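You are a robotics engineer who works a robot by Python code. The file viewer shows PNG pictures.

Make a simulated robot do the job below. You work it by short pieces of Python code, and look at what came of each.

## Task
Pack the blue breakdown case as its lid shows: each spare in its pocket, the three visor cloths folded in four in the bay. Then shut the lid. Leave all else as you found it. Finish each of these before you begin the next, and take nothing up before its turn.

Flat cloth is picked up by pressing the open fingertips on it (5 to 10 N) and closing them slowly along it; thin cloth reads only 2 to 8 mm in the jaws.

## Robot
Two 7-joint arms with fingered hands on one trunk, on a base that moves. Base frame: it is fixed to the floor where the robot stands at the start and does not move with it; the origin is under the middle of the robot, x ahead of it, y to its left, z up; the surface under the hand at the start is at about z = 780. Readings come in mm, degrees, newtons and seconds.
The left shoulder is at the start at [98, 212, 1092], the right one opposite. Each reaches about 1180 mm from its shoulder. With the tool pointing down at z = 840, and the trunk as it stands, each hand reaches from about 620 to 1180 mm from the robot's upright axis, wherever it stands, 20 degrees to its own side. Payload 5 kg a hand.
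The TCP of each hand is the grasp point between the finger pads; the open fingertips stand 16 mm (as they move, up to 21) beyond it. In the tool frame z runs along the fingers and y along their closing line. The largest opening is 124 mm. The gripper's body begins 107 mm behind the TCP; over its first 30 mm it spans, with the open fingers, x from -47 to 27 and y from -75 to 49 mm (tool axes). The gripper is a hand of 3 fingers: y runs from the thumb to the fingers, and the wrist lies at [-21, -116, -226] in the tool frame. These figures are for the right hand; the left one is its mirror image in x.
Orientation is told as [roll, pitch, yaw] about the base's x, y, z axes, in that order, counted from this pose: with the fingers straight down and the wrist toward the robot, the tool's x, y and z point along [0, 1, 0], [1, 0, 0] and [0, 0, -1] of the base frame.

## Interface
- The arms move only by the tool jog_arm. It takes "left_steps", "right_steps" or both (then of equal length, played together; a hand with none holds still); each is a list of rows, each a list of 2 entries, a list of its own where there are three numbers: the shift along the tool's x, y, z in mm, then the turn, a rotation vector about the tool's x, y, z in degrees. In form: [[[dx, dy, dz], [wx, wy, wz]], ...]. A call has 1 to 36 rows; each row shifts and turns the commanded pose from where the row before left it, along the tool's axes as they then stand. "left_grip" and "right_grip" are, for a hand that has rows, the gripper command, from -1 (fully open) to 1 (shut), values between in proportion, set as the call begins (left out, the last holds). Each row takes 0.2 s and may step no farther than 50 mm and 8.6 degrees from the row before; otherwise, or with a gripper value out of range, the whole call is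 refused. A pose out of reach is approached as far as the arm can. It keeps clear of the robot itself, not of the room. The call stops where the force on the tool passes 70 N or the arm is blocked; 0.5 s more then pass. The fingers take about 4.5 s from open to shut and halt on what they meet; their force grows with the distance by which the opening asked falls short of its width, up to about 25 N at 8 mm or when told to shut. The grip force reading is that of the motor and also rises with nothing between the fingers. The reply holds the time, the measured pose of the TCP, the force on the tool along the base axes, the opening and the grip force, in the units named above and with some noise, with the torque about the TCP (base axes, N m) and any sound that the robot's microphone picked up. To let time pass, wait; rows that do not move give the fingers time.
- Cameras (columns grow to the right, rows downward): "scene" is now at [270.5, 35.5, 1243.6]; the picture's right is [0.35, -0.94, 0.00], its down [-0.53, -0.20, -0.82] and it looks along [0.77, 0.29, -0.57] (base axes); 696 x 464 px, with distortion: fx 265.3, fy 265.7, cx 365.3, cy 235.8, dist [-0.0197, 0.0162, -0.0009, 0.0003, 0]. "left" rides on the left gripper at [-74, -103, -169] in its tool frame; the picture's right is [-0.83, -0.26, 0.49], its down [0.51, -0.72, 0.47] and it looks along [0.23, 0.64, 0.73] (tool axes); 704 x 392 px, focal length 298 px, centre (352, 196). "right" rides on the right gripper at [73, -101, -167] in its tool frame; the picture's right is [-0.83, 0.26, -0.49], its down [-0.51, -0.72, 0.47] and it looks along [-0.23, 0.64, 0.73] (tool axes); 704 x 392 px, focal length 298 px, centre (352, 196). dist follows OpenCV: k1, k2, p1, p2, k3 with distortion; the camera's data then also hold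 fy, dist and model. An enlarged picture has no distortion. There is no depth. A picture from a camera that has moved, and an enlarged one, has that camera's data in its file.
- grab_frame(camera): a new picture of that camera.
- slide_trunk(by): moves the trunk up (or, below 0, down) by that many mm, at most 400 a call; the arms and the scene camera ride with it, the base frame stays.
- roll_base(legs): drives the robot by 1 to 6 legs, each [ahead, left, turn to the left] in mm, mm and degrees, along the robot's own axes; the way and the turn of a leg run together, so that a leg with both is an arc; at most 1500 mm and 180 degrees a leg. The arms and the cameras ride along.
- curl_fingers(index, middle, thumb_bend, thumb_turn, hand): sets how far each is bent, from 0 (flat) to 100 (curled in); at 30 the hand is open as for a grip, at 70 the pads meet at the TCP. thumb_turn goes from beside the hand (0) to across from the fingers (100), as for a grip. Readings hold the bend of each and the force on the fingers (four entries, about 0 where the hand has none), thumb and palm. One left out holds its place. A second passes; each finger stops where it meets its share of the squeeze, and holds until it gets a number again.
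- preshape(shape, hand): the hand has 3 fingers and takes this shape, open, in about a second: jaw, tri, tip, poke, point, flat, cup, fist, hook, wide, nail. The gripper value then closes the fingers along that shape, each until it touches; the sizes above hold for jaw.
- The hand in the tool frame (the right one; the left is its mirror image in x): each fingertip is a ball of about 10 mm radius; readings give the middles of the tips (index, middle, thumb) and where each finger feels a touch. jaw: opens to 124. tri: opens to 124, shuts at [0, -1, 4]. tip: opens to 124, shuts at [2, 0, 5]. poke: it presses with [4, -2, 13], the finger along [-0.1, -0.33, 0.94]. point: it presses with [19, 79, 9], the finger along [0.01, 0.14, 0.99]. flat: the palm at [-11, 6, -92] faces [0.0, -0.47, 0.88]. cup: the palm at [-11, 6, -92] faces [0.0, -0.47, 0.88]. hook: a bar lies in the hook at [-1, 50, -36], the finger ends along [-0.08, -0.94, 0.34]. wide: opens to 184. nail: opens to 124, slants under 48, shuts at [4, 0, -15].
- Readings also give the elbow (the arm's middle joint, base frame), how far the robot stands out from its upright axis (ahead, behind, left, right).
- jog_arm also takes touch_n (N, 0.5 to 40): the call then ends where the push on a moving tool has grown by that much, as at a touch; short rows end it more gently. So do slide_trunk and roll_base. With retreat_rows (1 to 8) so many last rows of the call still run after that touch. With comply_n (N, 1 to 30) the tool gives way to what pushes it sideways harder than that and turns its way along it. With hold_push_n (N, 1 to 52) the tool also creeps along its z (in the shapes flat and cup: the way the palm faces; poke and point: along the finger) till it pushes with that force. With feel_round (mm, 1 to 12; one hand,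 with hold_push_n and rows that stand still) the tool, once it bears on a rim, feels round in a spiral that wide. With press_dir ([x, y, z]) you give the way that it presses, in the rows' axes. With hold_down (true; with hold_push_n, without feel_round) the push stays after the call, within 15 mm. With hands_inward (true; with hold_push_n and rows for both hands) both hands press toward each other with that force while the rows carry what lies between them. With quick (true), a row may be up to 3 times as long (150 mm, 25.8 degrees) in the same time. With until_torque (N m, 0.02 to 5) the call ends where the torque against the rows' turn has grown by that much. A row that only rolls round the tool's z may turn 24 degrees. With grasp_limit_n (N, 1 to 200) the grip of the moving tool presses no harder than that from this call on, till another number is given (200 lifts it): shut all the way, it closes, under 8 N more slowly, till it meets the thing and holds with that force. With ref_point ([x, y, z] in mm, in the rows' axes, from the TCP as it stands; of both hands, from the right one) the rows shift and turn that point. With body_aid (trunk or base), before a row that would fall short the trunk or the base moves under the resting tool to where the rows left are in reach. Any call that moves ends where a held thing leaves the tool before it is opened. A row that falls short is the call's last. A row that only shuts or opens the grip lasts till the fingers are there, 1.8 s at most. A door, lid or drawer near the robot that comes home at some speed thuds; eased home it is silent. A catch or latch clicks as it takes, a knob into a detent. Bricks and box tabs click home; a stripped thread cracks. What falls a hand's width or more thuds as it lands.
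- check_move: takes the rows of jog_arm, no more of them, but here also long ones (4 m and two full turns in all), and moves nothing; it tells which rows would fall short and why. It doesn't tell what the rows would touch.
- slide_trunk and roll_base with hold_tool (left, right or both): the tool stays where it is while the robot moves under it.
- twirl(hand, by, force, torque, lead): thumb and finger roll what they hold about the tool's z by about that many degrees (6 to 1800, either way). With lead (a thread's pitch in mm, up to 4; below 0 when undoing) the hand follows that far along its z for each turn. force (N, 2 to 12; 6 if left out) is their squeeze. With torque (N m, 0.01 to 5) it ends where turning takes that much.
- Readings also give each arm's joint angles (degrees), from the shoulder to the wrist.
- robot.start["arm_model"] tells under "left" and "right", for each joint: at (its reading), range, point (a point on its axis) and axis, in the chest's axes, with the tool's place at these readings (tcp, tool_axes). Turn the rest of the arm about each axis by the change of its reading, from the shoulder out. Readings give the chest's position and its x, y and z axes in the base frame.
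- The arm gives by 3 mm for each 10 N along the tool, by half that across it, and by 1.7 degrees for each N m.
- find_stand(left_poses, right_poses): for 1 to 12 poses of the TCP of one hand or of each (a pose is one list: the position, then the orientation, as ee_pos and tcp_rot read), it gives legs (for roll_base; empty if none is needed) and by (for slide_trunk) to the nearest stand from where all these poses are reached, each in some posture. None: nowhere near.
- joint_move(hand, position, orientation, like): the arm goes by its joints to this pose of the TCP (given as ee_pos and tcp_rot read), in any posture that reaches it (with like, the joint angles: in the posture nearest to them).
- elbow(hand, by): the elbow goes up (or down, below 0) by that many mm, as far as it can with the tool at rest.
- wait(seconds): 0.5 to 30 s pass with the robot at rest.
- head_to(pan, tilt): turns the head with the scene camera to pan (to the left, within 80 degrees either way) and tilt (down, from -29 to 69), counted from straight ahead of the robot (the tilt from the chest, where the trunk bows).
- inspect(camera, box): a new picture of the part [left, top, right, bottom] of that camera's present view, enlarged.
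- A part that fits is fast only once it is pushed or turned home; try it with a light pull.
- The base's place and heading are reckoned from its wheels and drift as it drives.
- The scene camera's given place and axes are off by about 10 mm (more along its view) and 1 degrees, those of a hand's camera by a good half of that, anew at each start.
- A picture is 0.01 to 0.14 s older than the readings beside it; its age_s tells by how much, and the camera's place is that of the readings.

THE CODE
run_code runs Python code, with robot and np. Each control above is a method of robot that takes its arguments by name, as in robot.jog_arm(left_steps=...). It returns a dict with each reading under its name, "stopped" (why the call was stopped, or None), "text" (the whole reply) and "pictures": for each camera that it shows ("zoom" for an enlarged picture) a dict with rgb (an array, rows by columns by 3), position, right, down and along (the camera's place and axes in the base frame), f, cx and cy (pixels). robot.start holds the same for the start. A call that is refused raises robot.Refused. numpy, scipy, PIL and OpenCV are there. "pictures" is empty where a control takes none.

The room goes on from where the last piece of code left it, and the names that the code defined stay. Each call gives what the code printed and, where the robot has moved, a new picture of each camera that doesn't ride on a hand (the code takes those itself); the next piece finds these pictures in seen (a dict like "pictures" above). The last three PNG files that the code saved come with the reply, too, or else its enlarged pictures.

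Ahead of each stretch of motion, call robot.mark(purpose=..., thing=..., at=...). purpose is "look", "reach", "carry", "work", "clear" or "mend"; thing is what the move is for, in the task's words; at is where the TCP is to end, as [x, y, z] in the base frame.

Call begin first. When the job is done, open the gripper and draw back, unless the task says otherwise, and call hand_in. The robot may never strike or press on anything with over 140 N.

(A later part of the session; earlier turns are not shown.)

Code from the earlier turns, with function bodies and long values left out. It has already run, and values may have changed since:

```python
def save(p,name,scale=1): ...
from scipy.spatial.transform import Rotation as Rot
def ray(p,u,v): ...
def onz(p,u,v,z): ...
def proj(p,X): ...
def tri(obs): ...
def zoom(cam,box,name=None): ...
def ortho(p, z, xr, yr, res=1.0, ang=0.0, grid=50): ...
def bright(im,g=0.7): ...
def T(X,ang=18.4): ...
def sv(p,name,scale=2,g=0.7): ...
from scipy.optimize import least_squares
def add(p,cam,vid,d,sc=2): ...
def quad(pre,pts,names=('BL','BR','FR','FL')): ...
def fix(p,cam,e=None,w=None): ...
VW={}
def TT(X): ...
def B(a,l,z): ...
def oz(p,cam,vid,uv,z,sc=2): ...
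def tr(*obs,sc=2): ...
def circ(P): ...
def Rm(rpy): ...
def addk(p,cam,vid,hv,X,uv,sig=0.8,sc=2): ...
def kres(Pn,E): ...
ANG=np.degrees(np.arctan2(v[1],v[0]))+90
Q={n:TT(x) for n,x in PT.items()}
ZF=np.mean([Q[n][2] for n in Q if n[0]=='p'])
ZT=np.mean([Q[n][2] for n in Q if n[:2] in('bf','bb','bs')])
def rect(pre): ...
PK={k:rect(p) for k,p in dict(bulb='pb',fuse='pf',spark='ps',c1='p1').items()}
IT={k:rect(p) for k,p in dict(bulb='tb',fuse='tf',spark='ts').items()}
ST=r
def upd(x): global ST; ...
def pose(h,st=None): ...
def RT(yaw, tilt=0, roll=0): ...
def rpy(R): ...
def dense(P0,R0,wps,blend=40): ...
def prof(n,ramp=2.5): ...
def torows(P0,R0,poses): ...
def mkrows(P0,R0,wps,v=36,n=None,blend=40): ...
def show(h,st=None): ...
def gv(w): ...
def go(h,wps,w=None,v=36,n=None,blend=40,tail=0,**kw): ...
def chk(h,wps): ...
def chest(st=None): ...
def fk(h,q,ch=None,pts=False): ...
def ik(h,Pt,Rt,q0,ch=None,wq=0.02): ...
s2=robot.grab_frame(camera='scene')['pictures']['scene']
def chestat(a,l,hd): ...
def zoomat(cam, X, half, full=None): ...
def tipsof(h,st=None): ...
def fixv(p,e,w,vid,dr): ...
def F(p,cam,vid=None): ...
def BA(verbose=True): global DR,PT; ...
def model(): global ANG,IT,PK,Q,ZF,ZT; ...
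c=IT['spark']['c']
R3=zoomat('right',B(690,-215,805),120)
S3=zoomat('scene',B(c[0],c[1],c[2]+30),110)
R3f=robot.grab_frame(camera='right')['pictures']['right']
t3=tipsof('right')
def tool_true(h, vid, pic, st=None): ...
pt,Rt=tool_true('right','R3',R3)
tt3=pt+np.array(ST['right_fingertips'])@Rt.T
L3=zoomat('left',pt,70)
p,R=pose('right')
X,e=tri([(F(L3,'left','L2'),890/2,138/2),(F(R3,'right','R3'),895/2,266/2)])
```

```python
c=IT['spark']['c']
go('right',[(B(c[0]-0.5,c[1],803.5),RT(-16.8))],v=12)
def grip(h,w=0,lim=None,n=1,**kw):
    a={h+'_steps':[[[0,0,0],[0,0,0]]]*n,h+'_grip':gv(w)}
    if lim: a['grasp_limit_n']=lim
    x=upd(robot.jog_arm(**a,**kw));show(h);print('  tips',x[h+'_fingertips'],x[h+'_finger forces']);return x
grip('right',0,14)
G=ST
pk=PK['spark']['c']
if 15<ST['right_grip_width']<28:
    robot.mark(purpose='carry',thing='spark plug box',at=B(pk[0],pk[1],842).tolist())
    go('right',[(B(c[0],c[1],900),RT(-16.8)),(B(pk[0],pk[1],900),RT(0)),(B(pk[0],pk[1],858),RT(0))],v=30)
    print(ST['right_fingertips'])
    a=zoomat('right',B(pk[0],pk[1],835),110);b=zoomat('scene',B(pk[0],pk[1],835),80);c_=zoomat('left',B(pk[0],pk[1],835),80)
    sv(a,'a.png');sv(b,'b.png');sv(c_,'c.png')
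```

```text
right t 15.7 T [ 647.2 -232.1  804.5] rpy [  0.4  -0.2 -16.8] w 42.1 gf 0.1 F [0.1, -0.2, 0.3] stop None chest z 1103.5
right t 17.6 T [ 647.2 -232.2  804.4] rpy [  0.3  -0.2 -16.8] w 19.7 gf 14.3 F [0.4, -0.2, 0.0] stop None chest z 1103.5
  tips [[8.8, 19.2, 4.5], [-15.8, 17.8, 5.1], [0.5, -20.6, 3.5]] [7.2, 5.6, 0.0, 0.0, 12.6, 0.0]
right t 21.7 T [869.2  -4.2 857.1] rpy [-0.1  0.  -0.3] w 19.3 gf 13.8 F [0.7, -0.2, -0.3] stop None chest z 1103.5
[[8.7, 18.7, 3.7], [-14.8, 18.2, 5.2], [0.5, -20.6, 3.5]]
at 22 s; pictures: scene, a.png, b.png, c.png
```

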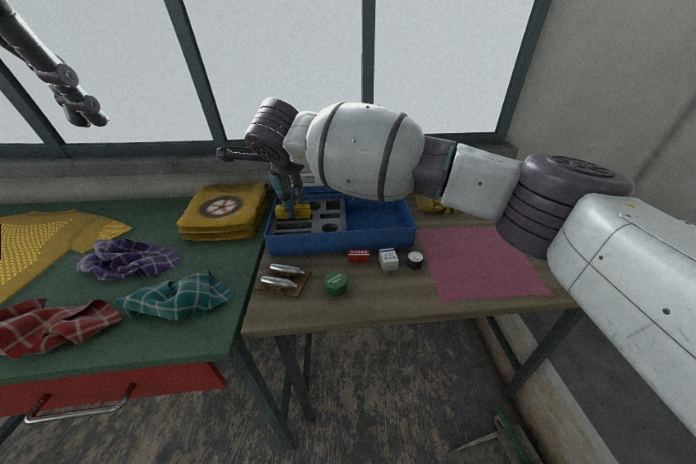

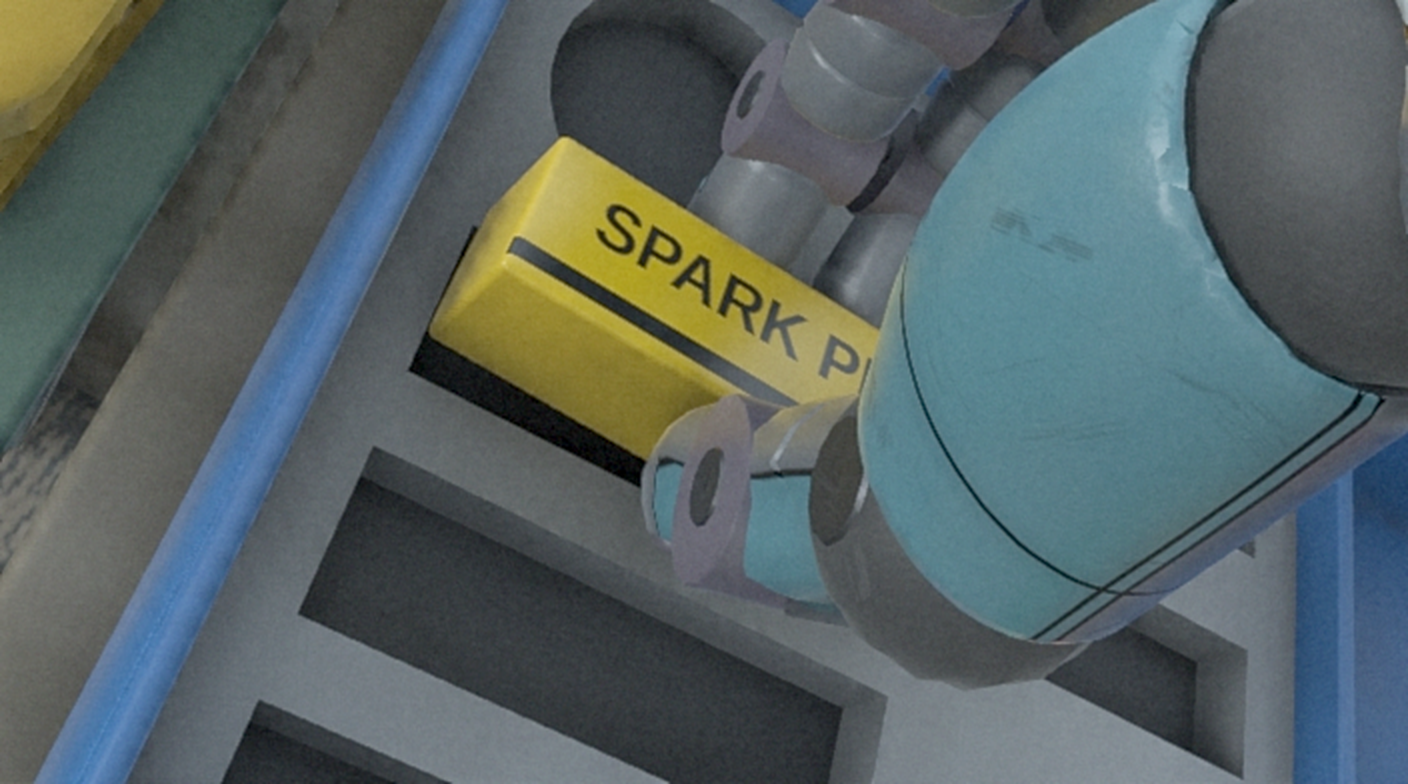

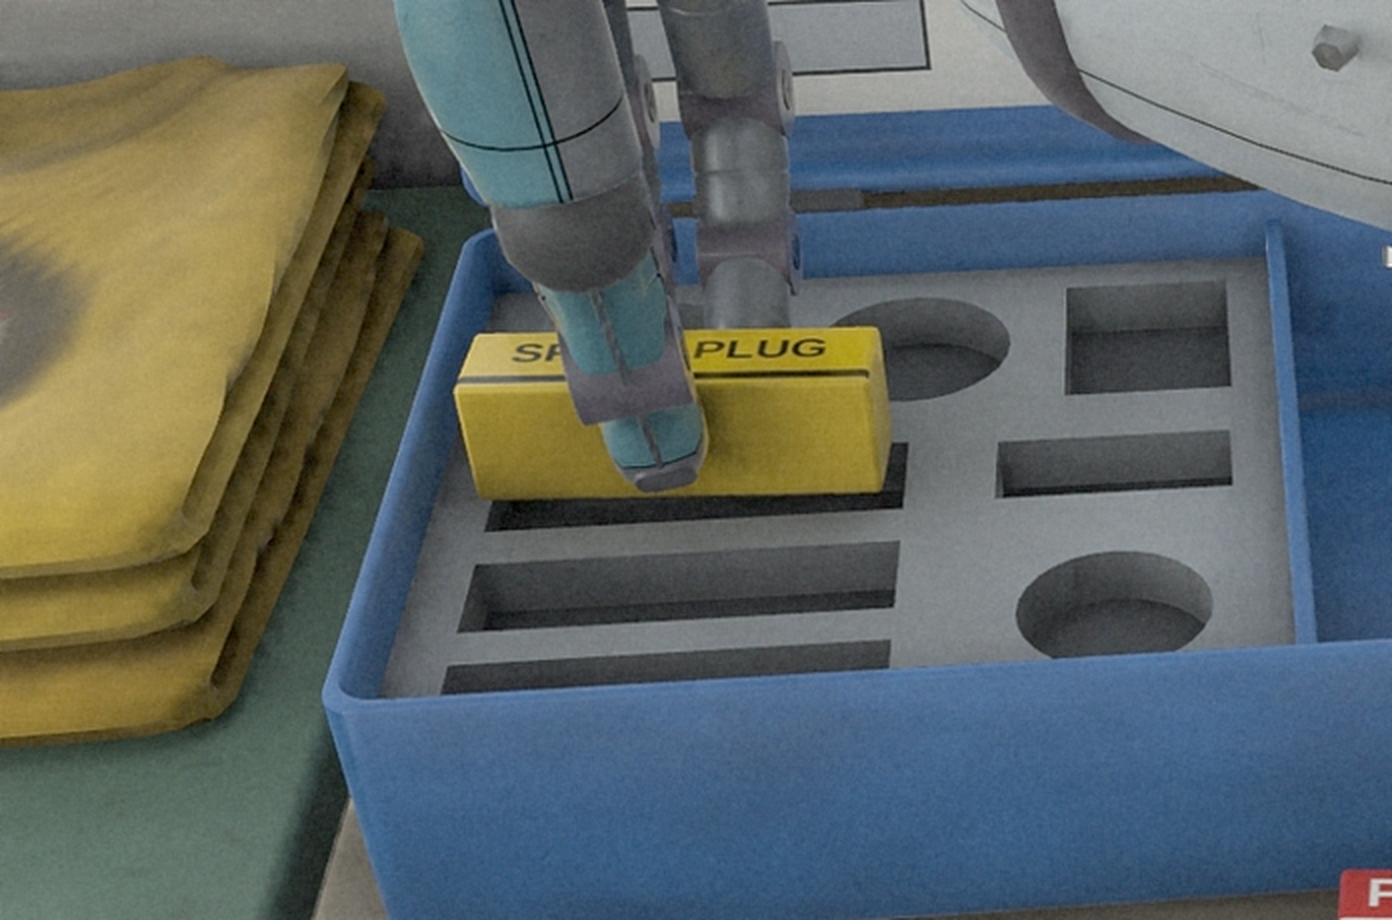

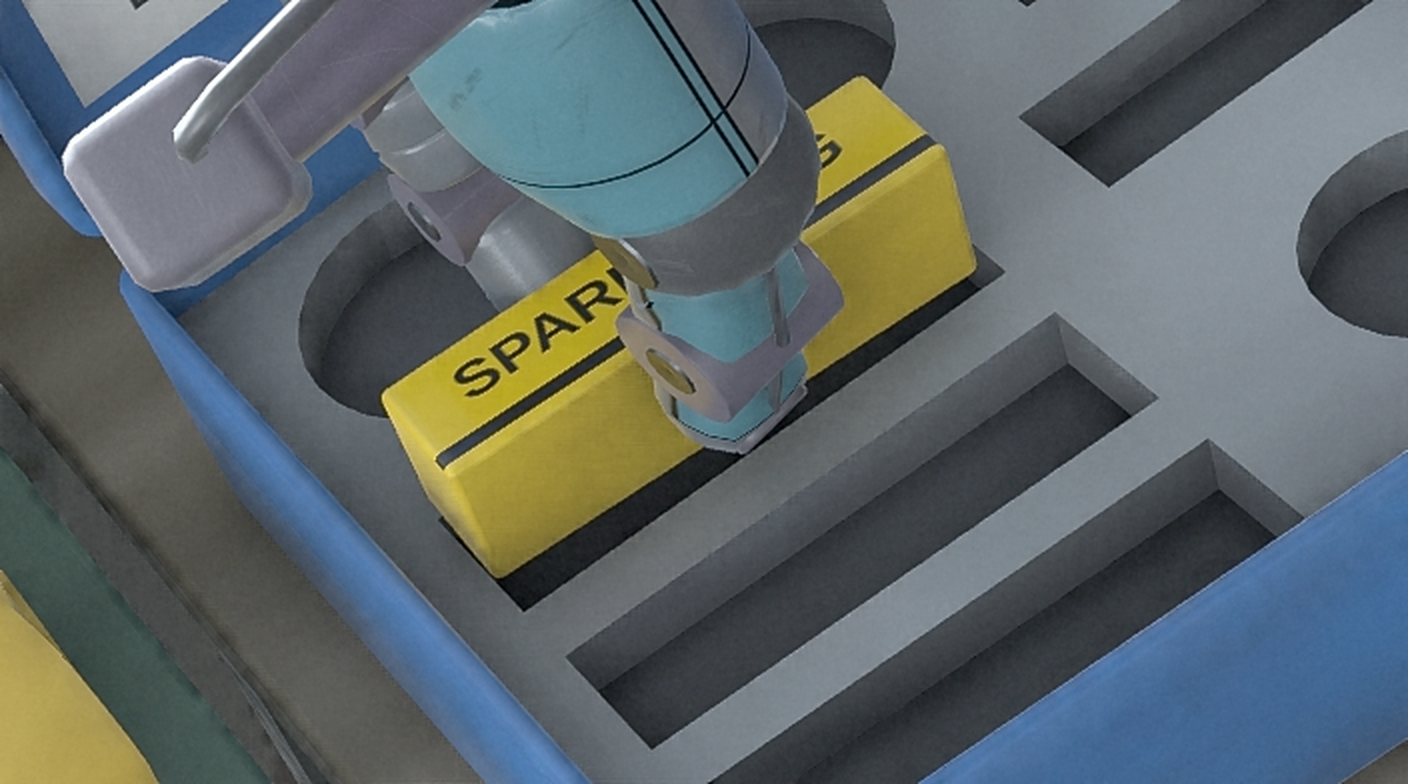

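```python
def reg(p,cam,d,vid=None,sc=2,st=(3,0.4)):
    q0=F(p,cam,vid);X=np.array([PT[n] for n in d]);uv=(np.array(list(d.values()))+.5)/sc
    def f(w): return np.r_[((proj(fix(q0,None,np.zeros(6),w),X)-uv)/0.7).ravel(),w/np.array([st[0]]*3+[st[1]]*3)]
    s=least_squares(f,np.zeros(6),loss='soft_l1',f_scale=2)
    print('reg',cam,s.x.round(2).tolist(),'max px',round(np.abs(s.fun[:-6]).max()*.7,1))
    return fix(q0,None,np.zeros(6),s.x)
def TM():
    return Rot.from_euler('z',ANG,degrees=True).as_matrix()
def fitbody(obs,c0,yaw0=0,sc=2,prior=(10,10,10,8,8,8)):
    # obs: (registered pic, point in the body, uv); body frame = table frame at zero turn
    def f(x):
        R=TM()@Rot.from_euler('xyz',x[3:],degrees=True).as_matrix();c=B(*x[:3])
        return np.r_[np.concatenate([(proj(q,c+R@np.array(X))[0]-(np.array(uv)+.5)/sc) for q,X,uv in obs]),(x-np.r_[c0,0,0,yaw0])/np.array(prior)]
    s=least_squares(f,np.r_[c0,0,0,yaw0],loss='soft_l1',f_scale=1.5);print('body',s.x.round(2).tolist(),'max px',round(np.abs(s.fun[:-6]).max(),1));return s.x
def boxpt(n,da,dl,h):
    return [da/2*(1 if n[1]=='B' else -1),dl/2*(1 if n[2]=='L' else -1),h if n[0]=='t' else 0]
qa=reg(a,'right',dict(psBL=(472,226),psFL=(408,370),p1BL=(374,446),p1FL=(298,612),p1BR=(888,697),p2BL=(259,701),pfBR=(1247,649)))
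qb=reg(b,'scene',dict(psFL=(484,531),psFR=(903,508),psBR=(908,443),p1BL=(474,565),p1BR=(900,541),p1FR=(895,607),p1FL=(456,633),pfBL=(998,443),pfFL=(995,497)),'S2',st=(1,.1))
qc=reg(c_,'left',dict(psBL=(438,520),psFL=(524,611),psFR=(1005,271),p1BL=(565,657),p1BR=(1056,312),p1FR=(1159,398),p1FL=(652,749),p2BR=(1210,438),pfBL=(1018,117),pfFL=(1109,187)),'L2',st=(1,.1))
dims=(22.0,87.9,27.5)
ob=[(qa,dict(tBL=(565,135),tFL=(505,258),bFL=(429,333))),(qb,dict(tBL=(474,334),tBR=(878,326),tFR=(870,382),tFL=(455,389),bFL=(479,499),bFR=(882,492))),(qc,dict(tBL=(382,394),tBR=(863,74),tFR=(944,150),tFL=(447,473),bFL=(497,580),bFR=(977,269)))]
x=fitbody([(q,boxpt(n,*dims),uv) for q,d in ob for n,uv in d.items()],[869,-4,833])
print(PK['spark'])
```

```text
reg right [-0.39, 3.15, 3.8, 0.15, 0.05, -0.15] max px 1.0
reg scene [0.25, 0.13, -0.22, -0.02, -0.0, -0.01] max px 0.6
reg left [-0.08, 0.07, -0.23, -0.02, -0.0, -0.0] max px 1.1
body [869.19, -2.5, 832.35, 1.21, 1.95, -2.29] max px 2.8
{'c': array([869.3,  -4.3, 826.8]), 'da': np.float64(26.1), 'dl': np.float64(91.2), 'yaw': np.float64(0.1)}
at 22 s; pictures: none, as the robot has not moved
```

```python
def want(h,x,tgt,eul=(0,0,0),st=None):
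    # told tool pose that brings the measured body x to tgt (table frame)
    p,R=pose(h,st);Rb=TM()@Rot.from_euler('xyz',x[3:],degrees=True).as_matrix();Rg=TM()@Rot.from_euler('xyz',eul,degrees=True).as_matrix()
    D=Rg@Rb.T;return B(*tgt)+D@(p-B(*x[:3])),D@R
def bodynow(h,x,st0):
    p0,R0=pose(h,st0);p,R=pose(h);D=R@R0.T
    Rb=D@TM()@Rot.from_euler('xyz',x[3:],degrees=True).as_matrix()
    return np.r_[TT(p+D@(B(*x[:3])-p0)),Rot.from_matrix(TM().T@Rb).as_euler('xyz',degrees=True)]
H=ST;pk=PK['spark']['c']
go('right',[want('right',x,(pk[0],pk[1],829.5),st=H)],n=2)
print(bodynow('right',x,H))
bn=bodynow('right',x,H)
if np.abs(bn[:2]-pk[:2]).max()<1.2:
    go('right',[want('right',x,(pk[0],pk[1],817),st=H)],n=4,touch_n=3)
    print(bodynow('right',x,H),ST['right_finger forces'])
    b=zoomat('scene',B(pk[0],pk[1],835),80);c_=zoomat('left',B(pk[0],pk[1],835),80);sv(b,'b.png');sv(c_,'c.png')
```

```text
right t 22.4 T [868.8  -5.9 854.4] rpy [-1.3 -2.1  2.1] w 19.3 gf 14.0 F [0.6, -0.1, -0.3] stop None chest z 1103.5
[869.6  -4.7 829.6   0.1  -0.2   0.1]
right t 24.0 T [869.   -6.2 843.1] rpy [-1.3 -2.   2.1] w 19.3 gf 13.9 F [0.4, -0.1, -0.1] stop stopped in row 4 (right hand): the force on the tool changed by as much as was asked; the commanded pose now lies on the row's line, as far along as the tool got chest z 1103.5
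['time_s: 24.0', "right joints allow a turn about the tool's z of: [100.0, -40.0]", 'stops so far: 1', "stopped in row 4 (right hand): the force on the tool changed by as much as was asked; the commanded pose now lies on the row's line, as far along as the tool got"]
[869.8  -5.  818.3   0.1  -0.1   0.1] [7.0, 5.9, 0.1, 0.0, 13.2, 0.0]
at 24 s; pictures: scene, b.png, c.png
```

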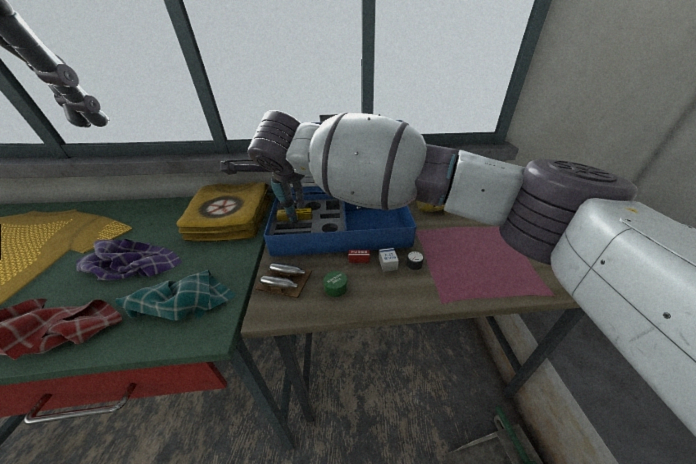

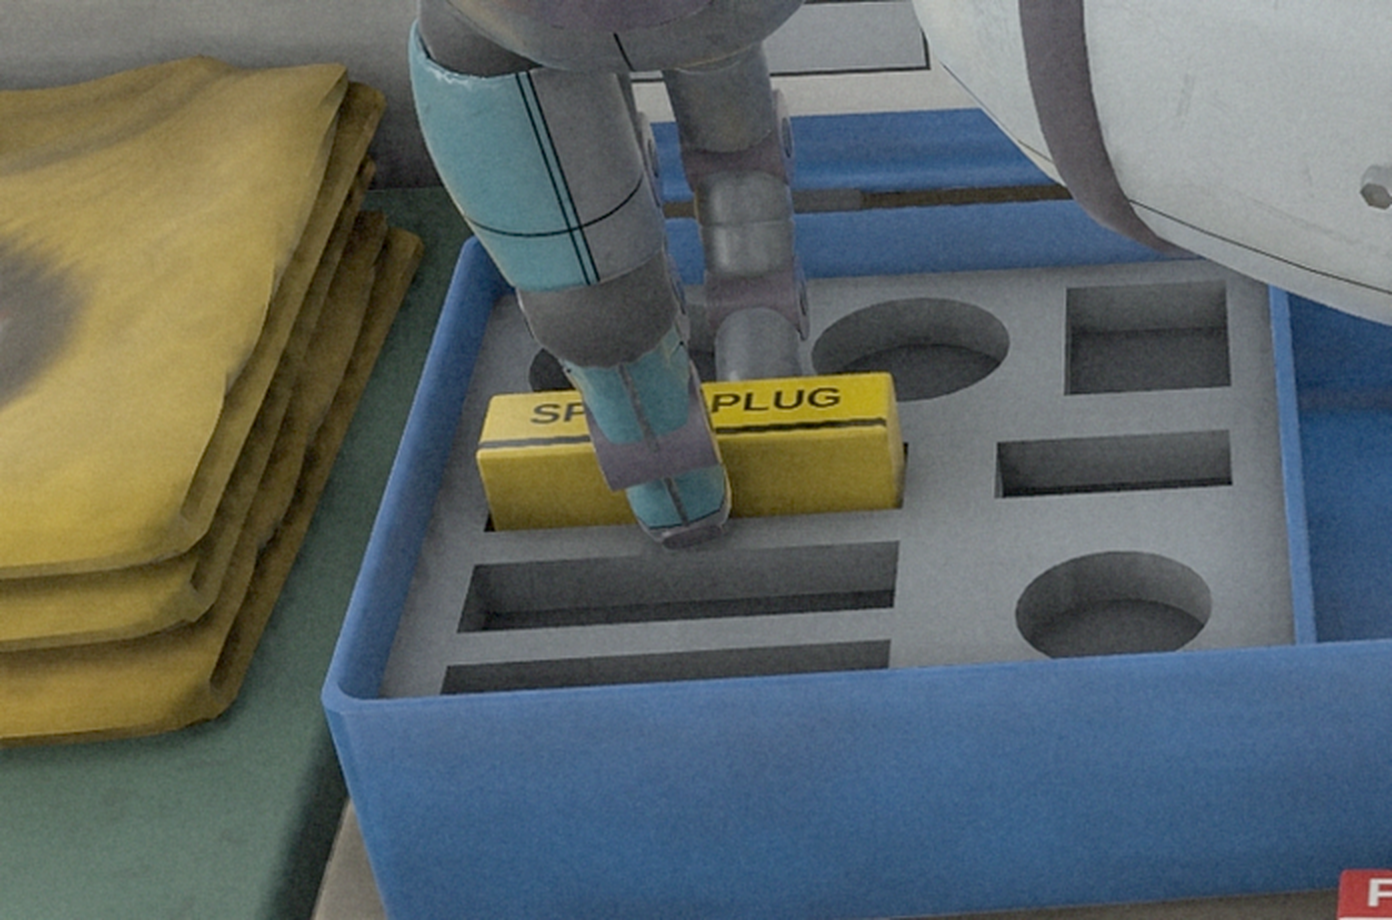

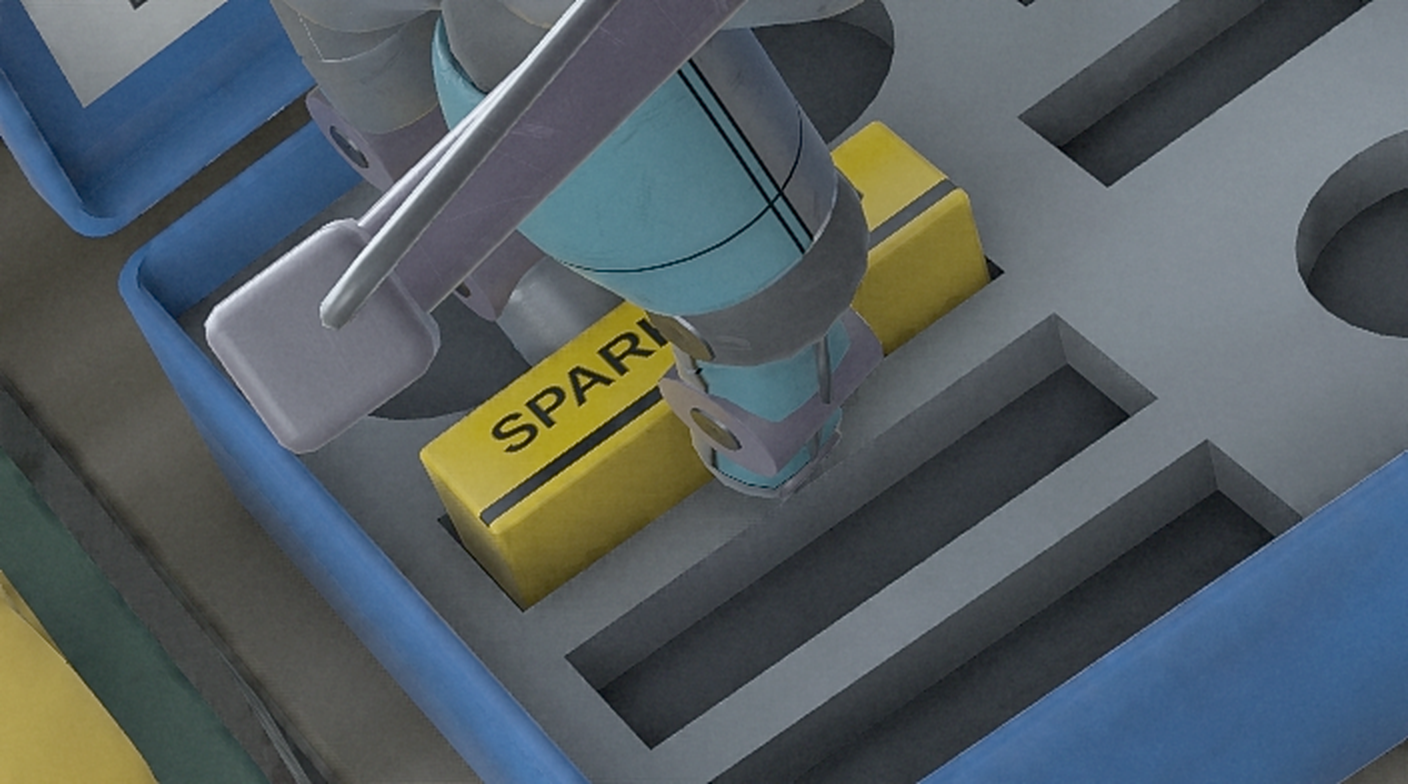

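```python
robot.mark(purpose='clear',thing='spark plug box',at=B(869,-6,895).tolist())
grip('right',30)
g=IT['gauge']['c']
robot.mark(purpose='reach',thing='pressure gauge',at=B(g[0],g[1],803).tolist())
p,R=pose('right')
go('right',[(p+[0,0,60],R),(B(740,-260,895),RT(-45)),(B(g[0],g[1],870),RT(-50)),(B(g[0],g[1],832),RT(-50))],w=52,v=30)
print(ST['right_fingertips'])
a=zoomat('right',B(g[0],g[1]+30,805),110);b=zoomat('scene',B(g[0],g[1],815),80);c_=zoomat('left',B(pk[0],pk[1],835),80)
sv(a,'a.png');sv(b,'b.png');sv(c_,'c.png')
```

```text
right t 25.2 T [869.   -6.2 843.1] rpy [-1.3 -2.   2.1] w 29.5 gf 0.0 F [0.5, 0.0, 0.2] stop None chest z 1103.5
  tips [[9.3, 24.7, 4.0], [-15.4, 23.6, 4.6], [-0.6, -26.0, 3.6]] [0.1, 0.0, 0.0, 0.0, 0.1, 0.0]
right t 29.0 T [ 709.9 -296.   833.1] rpy [ -0.2   0.1 -49.9] w 49.4 gf 0.0 F [0.4, -0.2, 0.0] stop None chest z 1103.8
[[7.7, 36.6, 4.7], [-15.9, 34.4, 4.6], [-0.5, -37.1, 3.6]]
at 29 s; pictures: scene, a.png, b.png, c.png
```

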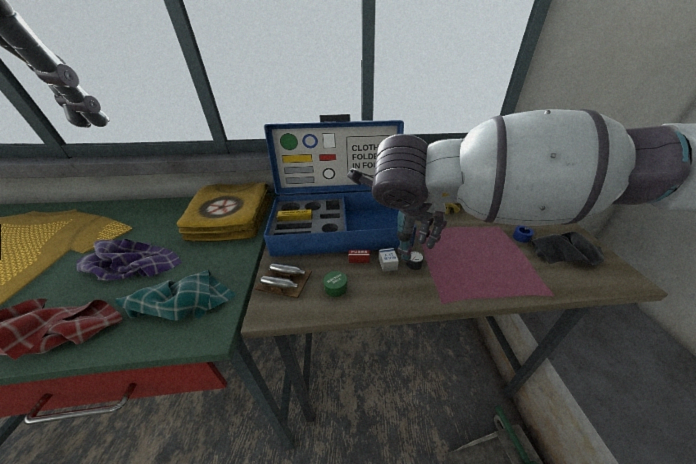

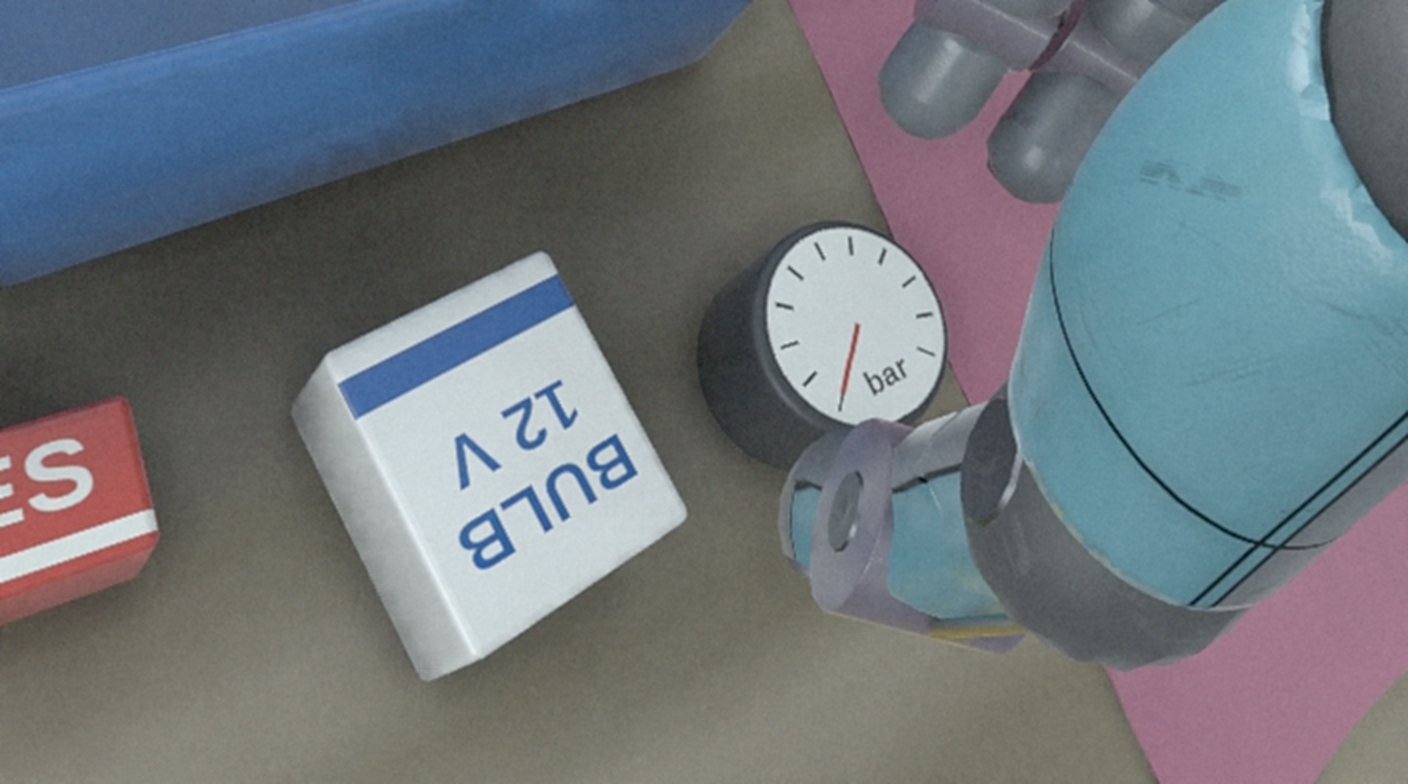

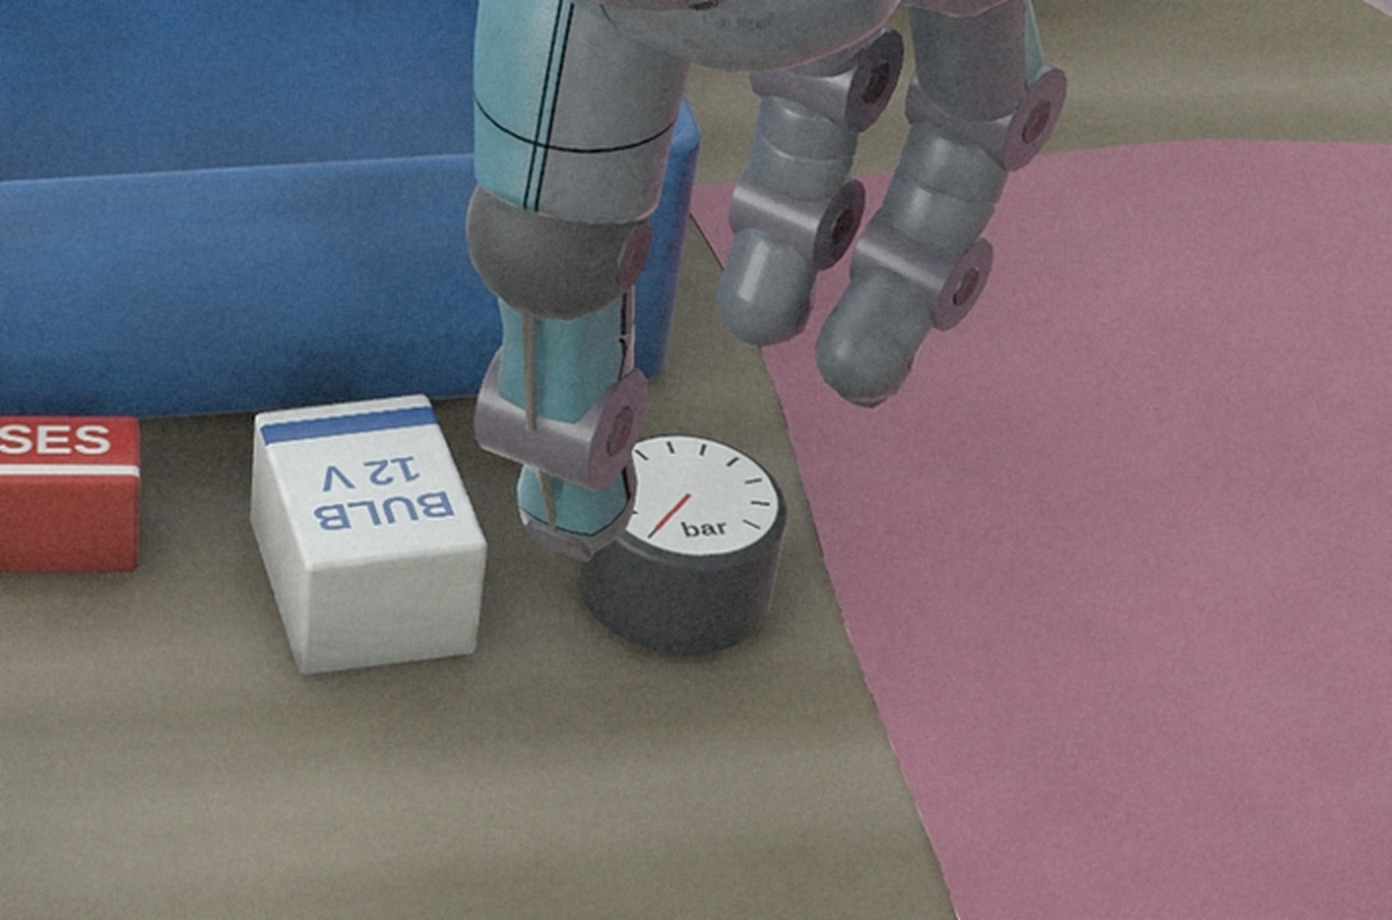

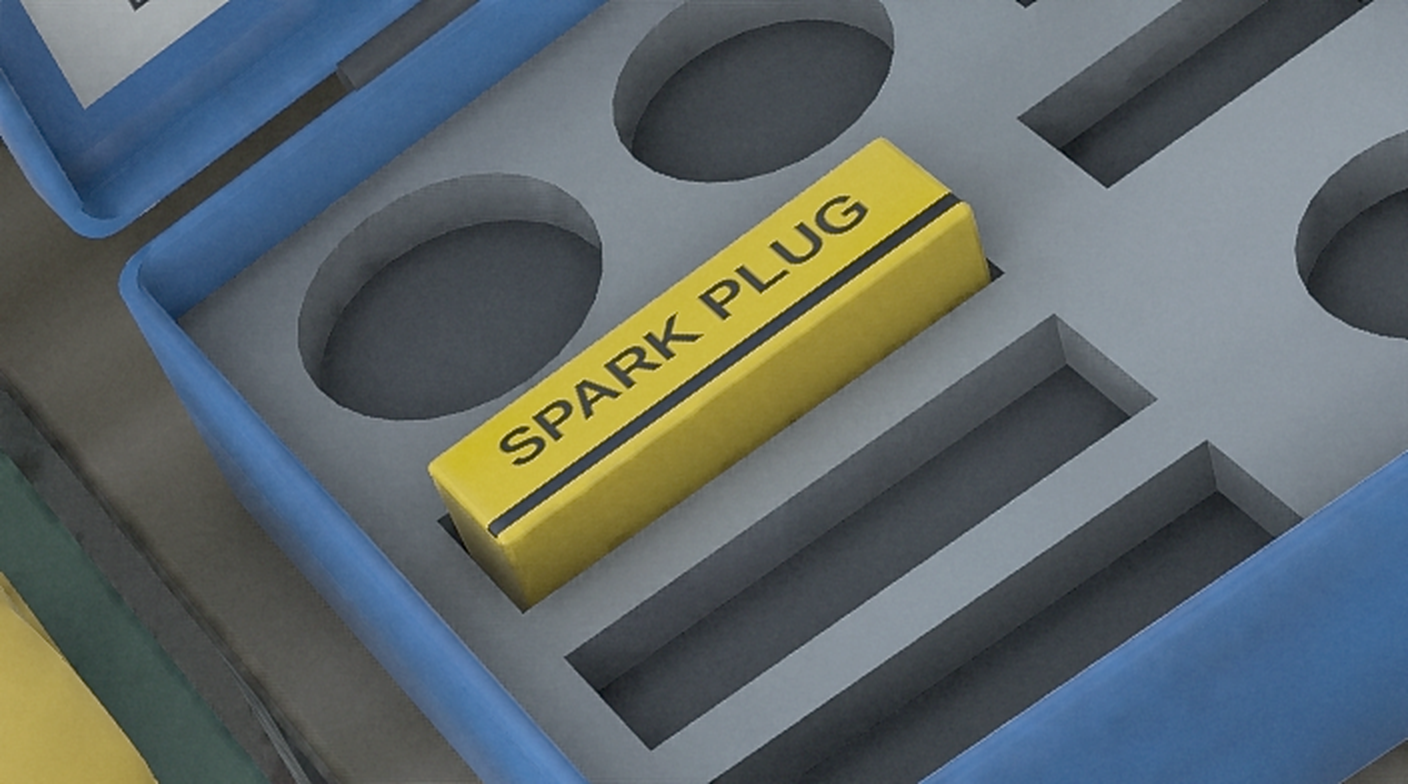

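```python
def offs(h,pic,q):
    # fitted-frame tool position minus told position (table axes), from a registered hand picture
    p,R=pose(h);q0=fix(pic,h);M0=np.stack([q0['right'],q0['down'],q0['along']],1);M=np.stack([q['right'],q['down'],q['along']],1)
    o=TT(q['position']+M@M0.T@(p-q0['position']))-TT(p);print('tool offset',o);return o
qa=reg(a,'right',dict(tbBL=(327,352),tbBR=(546,250),tbFR=(688,517),tbFL=(474,659),bbFL=(425,681),bbBL=(291,411),gauge=(857,325),tfBR=(126,396),tfFR=(159,538)))
o=offs('right',a,qa)
def ozq(q,uv,z,sc=2): return TT(onz(q,(uv[0]+.5)/sc,(uv[1]+.5)/sc,z))
print('dial',circ([ozq(qa,u,g[2]) for u in [(767,300),(835,225),(945,345),(815,408)]]))
print('foot',circ([ozq(qa,u,ZT) for u in [(697,355),(712,415),(770,465),(712,298)]]))
qb=F(b,'scene','S2')
print('foot',circ([ozq(qb,u,ZT) for u in [(581,590),(620,638),(690,656),(750,638),(773,605)]]))
print(tr((b,'scene','S2',(765,295)),(a,'right',None,(932,85))),TT(tipsof('right')[0]))
```

```text
reg right [-1.91, 2.15, 5.97, 0.23, 0.39, 0.27] max px 14.6
tool offset [-1.8  3.6  5.2]
dial (array([ 708.3, -298.3]), np.float64(35.5), np.float64(0.1))
foot (array([ 708.3, -298.1]), np.float64(39.6), np.float64(0.1))
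foot (array([ 711.2, -296.8]), np.float64(38.8), np.float64(0.2))
(array([ 738.2, -315.5,  831.7]), [0.0, 0.0]) [ 739.3 -319.   828.3]
at 29 s; pictures: none, as the robot has not moved
```

```python
d=dict(tbBL=(327,352),tbBR=(546,250),tbFR=(688,517),tbFL=(474,659),bbFL=(425,681),bbBL=(291,411),gauge=(857,325),tfBR=(126,396),tfFR=(159,538))
for n,uv in d.items(): print(n,proj(qa,PT[n])[0]*2-uv,Q[n])
for n,uv in dict(tbBL=(256,411),tbBR=(428,395),tbFR=(487,544),tbFL=(306,569),bbFL=(302,673),bbFR=(476,651),gauge=(689,495),tfBR=(139,418),bfFR=(136,571)).items(): print(n,proj(qb,PT[n])[0]*2-uv)
print(a['f'],a['cx'],a['cy'],a['position'],pose('right')[0]+pose('right')[1]@np.array([73,-101,-167]))
```

```text
tbBL [ 3.6 10.8] [ 735.8 -214.6  807.7]
tbBR [0.7 4. ] [ 739.2 -250.2  807.2]
tbFR [-0.2  2.5] [ 693.4 -253.5  807.2]
tbFL [6.7 1.7] [ 690.6 -218.5  807.3]
bbFL [2.2 0.4] [ 690.8 -218.2  779.2]
bbBL [4.2 1.6] [ 735.8 -214.6  778.9]
gauge [-13.  -12.7] [ 711.  -296.5  804.4]
tfBR [ -5.8 -26.8] [ 746.5 -191.   803. ]
tfFR [ -6.1 -28.8] [ 727.5 -189.2  802.8]
tbBL [ 5.6 16.1]
tbBR [ 4.9 11.2]
tbFR [ 7.5 17.9]
tbFL [ 9.8 15.5]
bbFL [ 5.5 14.3]
bbFR [ 6.2 15.5]
gauge [0.9 0.4]
tfBR [-0.7 -0.4]
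bfFR [ 0.1 -0.4]
706.6 448.0 -16.1 [721.5 -10.8 999.9] [ 721.9  -11.  1000. ]
at 29 s; pictures: none, as the robot has not moved
```

```python
for n,uv in dict(tbBL=(256,411),tbBR=(428,395),tbFR=(487,544),tbFL=(306,569)).items(): PT[n]=onz(qb,(uv[0]+.5)/2,(uv[1]+.5)/2,807.3);Q[n]=TT(PT[n])
for n,uv in dict(bbFL=(302,673),bbFR=(476,651)).items(): PT[n]=onz(qb,(uv[0]+.5)/2,(uv[1]+.5)/2,779.0)
IT['bulb']=rect('tb');print(IT['bulb'])
d.pop('bbBL');qa=reg(a,'right',d);o=offs('right',a,qa)
print('foot',circ([ozq(qa,u,ZT) for u in [(697,355),(712,415),(770,465),(712,298)]]))
```

```text
{'c': array([ 719.2, -233.7,  807.3]), 'da': np.float64(45.4), 'dl': np.float64(35.7), 'yaw': np.float64(3.9)}
reg right [1.84, 3.0, 2.98, 0.15, 0.23, -0.17] max px 3.1
tool offset [1.5 3.1 2.5]
foot (array([ 711.5, -297.1]), np.float64(39.2), np.float64(0.1))
at 29 s; pictures: none, as the robot has not moved
```

```python
OFR=np.array([1,2.3,1.])
def tcp_for(c,R,inhand,off): return B(*(np.array(c)-off))-R@np.array(inhand,float)
R_=RT(-50)
go('right',[(tcp_for((711.3,-296.9,799.4),R_,(-1.8,1,4.3),OFR),R_)],v=12)
grip('right',0,12)
pk=PK['gauge']['c']
if 30<ST['right_grip_width']<45:
    robot.mark(purpose='carry',thing='pressure gauge',at=B(pk[0],pk[1],842).tolist())
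    p,R=pose('right');R2=RT(-40);hov=tcp_for((pk[0],pk[1],ZF+7+20.5),R2,(-1.8,1,4.3),OFR)
    go('right',[(p+[0,0,90],R),(hov+[0,0,35],R2),(hov,R2)],v=28,blend=25)
    print(ST['right_fingertips'])
    a=zoomat('right',B(pk[0],pk[1]+10,835),100);b=zoomat('scene',B(pk[0],pk[1],835),80);c_=zoomat('left',B(pk[0],pk[1],835),80)
    sv(a,'a.png');sv(b,'b.png');sv(c_,'c.png')
```

```text
right t 30.1 T [ 711.2 -297.3  802.4] rpy [ -0.3   0.1 -49.9] w 49.4 gf 0.0 F [0.6, -0.1, 0.0] stop None chest z 1103.8
right t 31.7 T [ 711.2 -297.2  802.6] rpy [ -0.2   0.1 -50.4] w 29.7 gf 8.4 F [0.3, 0.0, -0.2] stop None chest z 1103.8
  tips [[9.0, 22.4, 4.5], [-16.0, 22.7, 4.9], [0.3, -28.1, 2.8]] [6.2, 2.0, 0.1, 0.0, 8.6, 0.0]
at 32 s; pictures: scene
```

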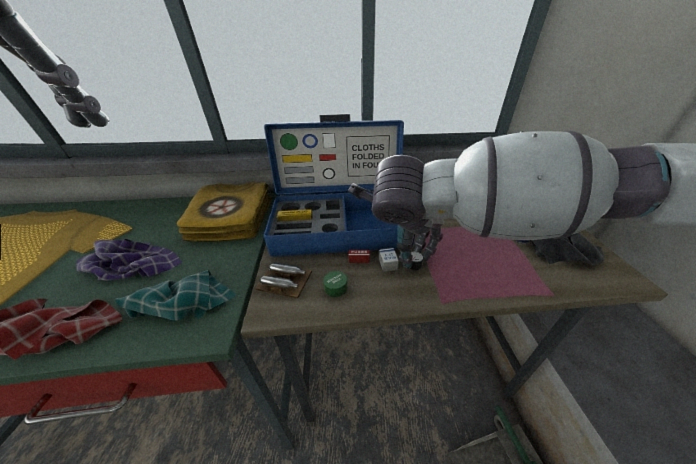

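```python
a=zoomat('right',B(711,-297,800),70);b=zoomat('scene',B(711,-297,800),60);sv(a,'a.png');sv(b,'b.png')
print(ST['text'])
```

```text
time_s: 31.7
left_ee_pos: [531.0, 311.3, 1142.6]
left_tcp_rot: [-0.1, -0.2, 7.8]
left_ft_force: [0.2, 0.0, 0.2]
left_mean force: [0.25, -0.04, 0.07]
left_ft_torque: [0.01, 0.06, -0.01]
left_grip_width: 123.8
left_finger_force: 0.1
left_shape: jaw
left_bend: [30.0, 30.0, 30.0, 97.0]
left_finger forces: [0.0, 0.1, 0.0, 0.1, 0.1, 0.1]
left_fingertips: [[-9.1, 70.8, 4.0], [16.1, 71.7, 4.7], [-0.2, -71.4, 1.6]]
left_joint angles: [130.9, 76.5, -53.9, 126.6, 87.0, -98.1, 47.8]
left_elbow: [155.0, 584.1, 1125.0]
right_ee_pos: [759.5, -131.3, 802.6]
right_tcp_rot: [-0.2, 0.1, -37.5]
right_ft_force: [0.3, 0.0, -0.2]
right_mean force: [0.41, -0.18, 0.09]
right_ft_torque: [0.01, 0.03, 0.01]
right_grip_width: 29.7
right_finger_force: 8.4
right_shape: jaw
right_bend: [61.0, 62.0, 59.0, 100.0]
right_finger forces: [6.2, 2.0, 0.1, 0.0, 8.6, 0.0]
right_fingertips: [[9.0, 22.4, 4.5], [-16.0, 22.7, 4.9], [0.3, -28.1, 2.8]]
right_touch: [[6.5, 16.7, 4.7], [-11.5, 14.8, 5.2], [-1.0, -19.7, 4.2]]
right_joint angles: [128.4, 36.1, -101.1, 112.3, -123.1, 100.1, -59.1]
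right_elbow: [571.9, -505.9, 1103.0]
right joints allow a turn about the tool's z of: [250.0, -90.0]
trunk travel left (down, up): [-281.0, 283.0]
robot x, y, heading: [7.9, -111.4, 7.5]
stands out: [800.0, 300.0, 760.0, 550.0]
chest position: [90.8, -100.3, 1103.8]
chest axes: [[0.8033, 0.1062, -0.586], [-0.1311, 0.9914, 0.0], [0.581, 0.0768, 0.8103]]
head pan, tilt: [0.0, 38.0]
stops so far: 1
at 32 s; pictures: a.png, b.png
```

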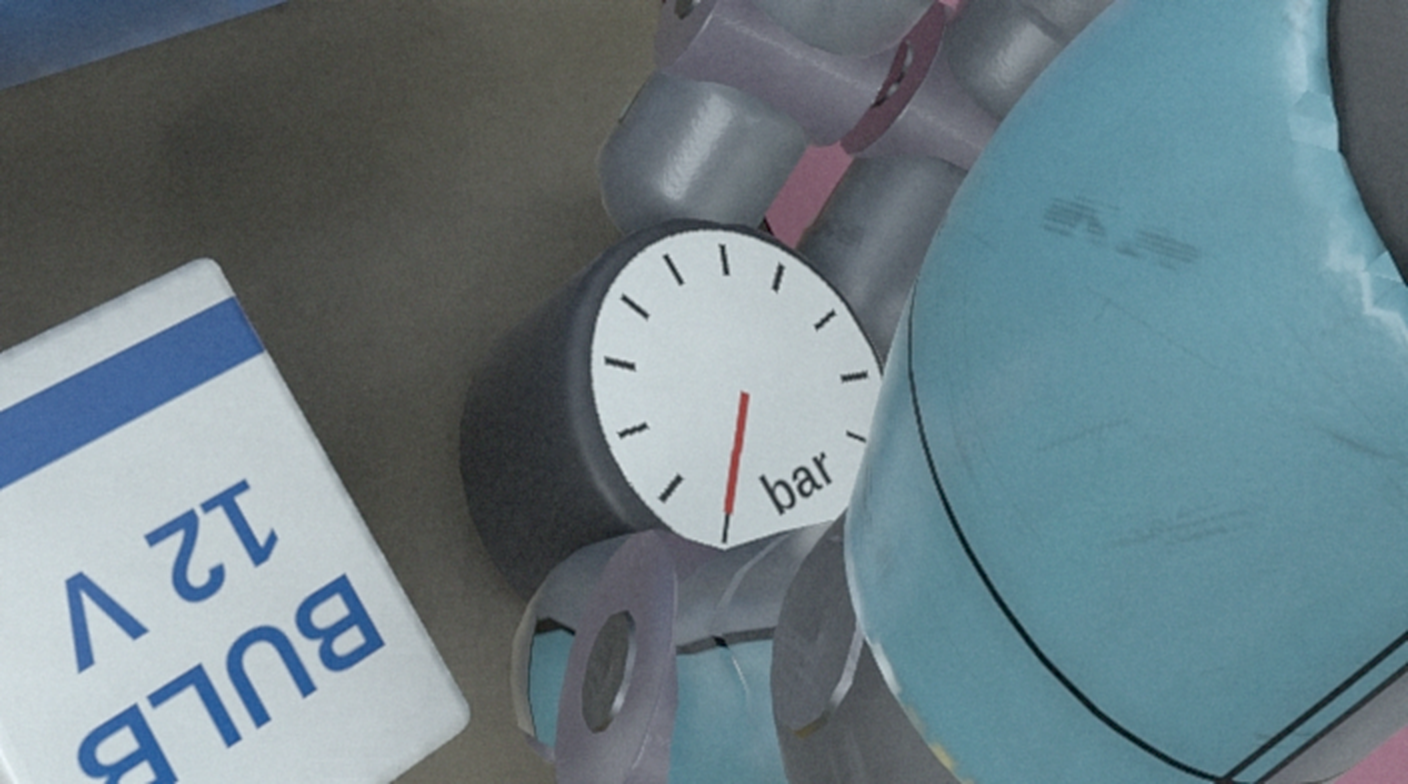

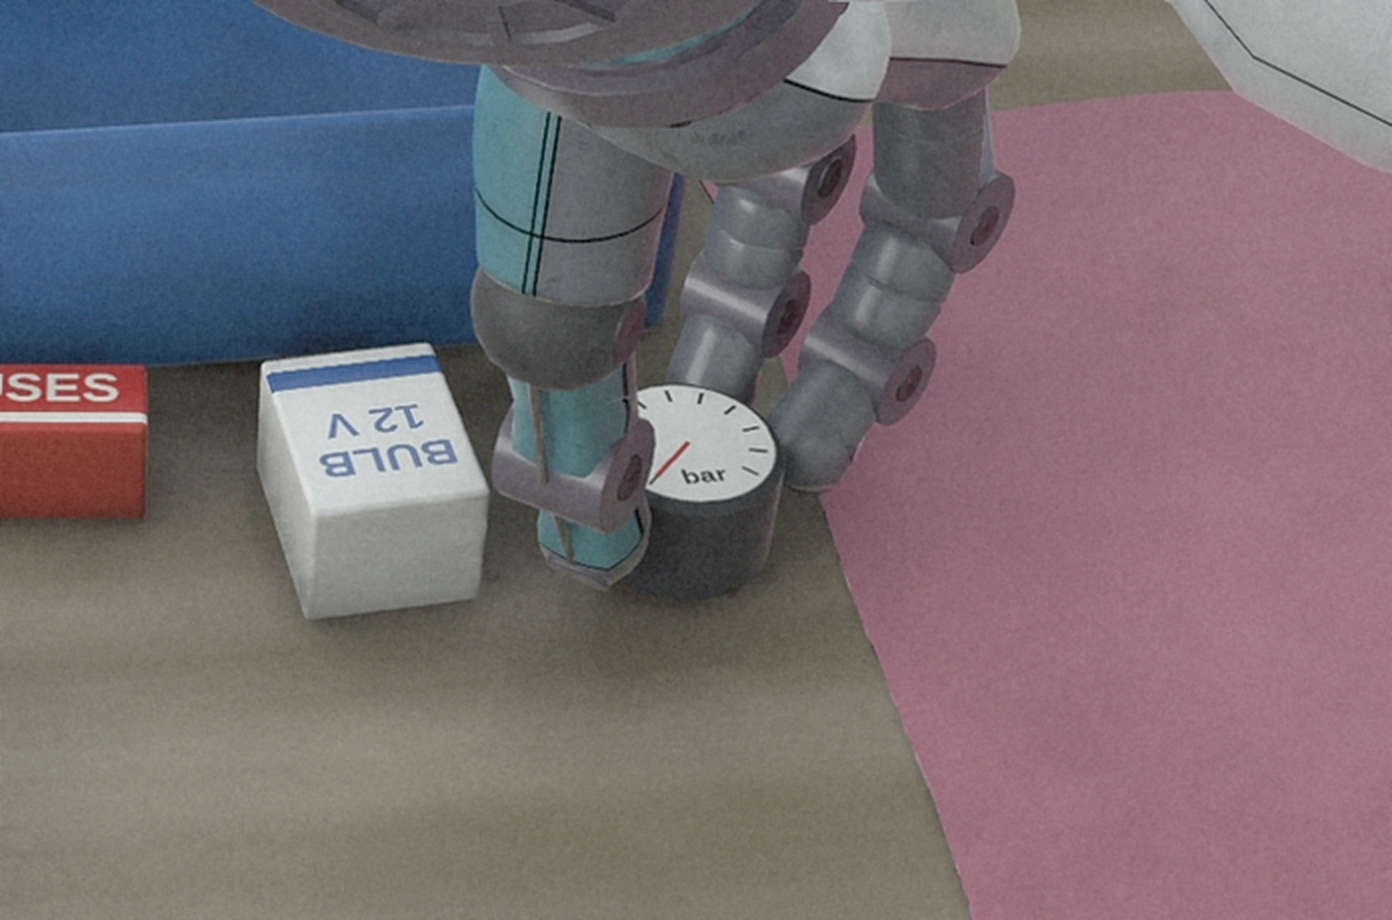

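```python
robot.mark(purpose='carry',thing='pressure gauge',at=B(pk[0],pk[1],842).tolist())
p,R=pose('right');R2=RT(-40);hov=tcp_for((pk[0],pk[1],ZF+6+20.5),R2,(-1,-0.7,4.3),OFR)
go('right',[(p+[0,0,90],R),(hov+[0,0,35],R2),(hov,R2)],v=28,blend=25)
print(ST['right_fingertips'],ST.get('right_touch'))
a=zoomat('right',B(pk[0],pk[1]+10,835),100);b=zoomat('scene',B(pk[0],pk[1],835),80);c_=zoomat('left',B(pk[0],pk[1],835),80)
sv(a,'a.png');sv(b,'b.png');sv(c_,'c.png')
```

```text
right t 35.1 T [813.5 -98.6 856.4] rpy [  0.   -0.3 -39.9] w 28.8 gf 11.9 F [0.5, -0.2, -0.3] stop None chest z 1102.2
[[9.0, 22.4, 4.5], [-15.2, 22.2, 4.1], [0.9, -27.4, 4.5]] [[6.2, 17.0, 6.0], [-11.8, 15.8, 5.2], [-1.2, -20.0, 4.2]]
at 35 s; pictures: scene, a.png, b.png, c.png
```

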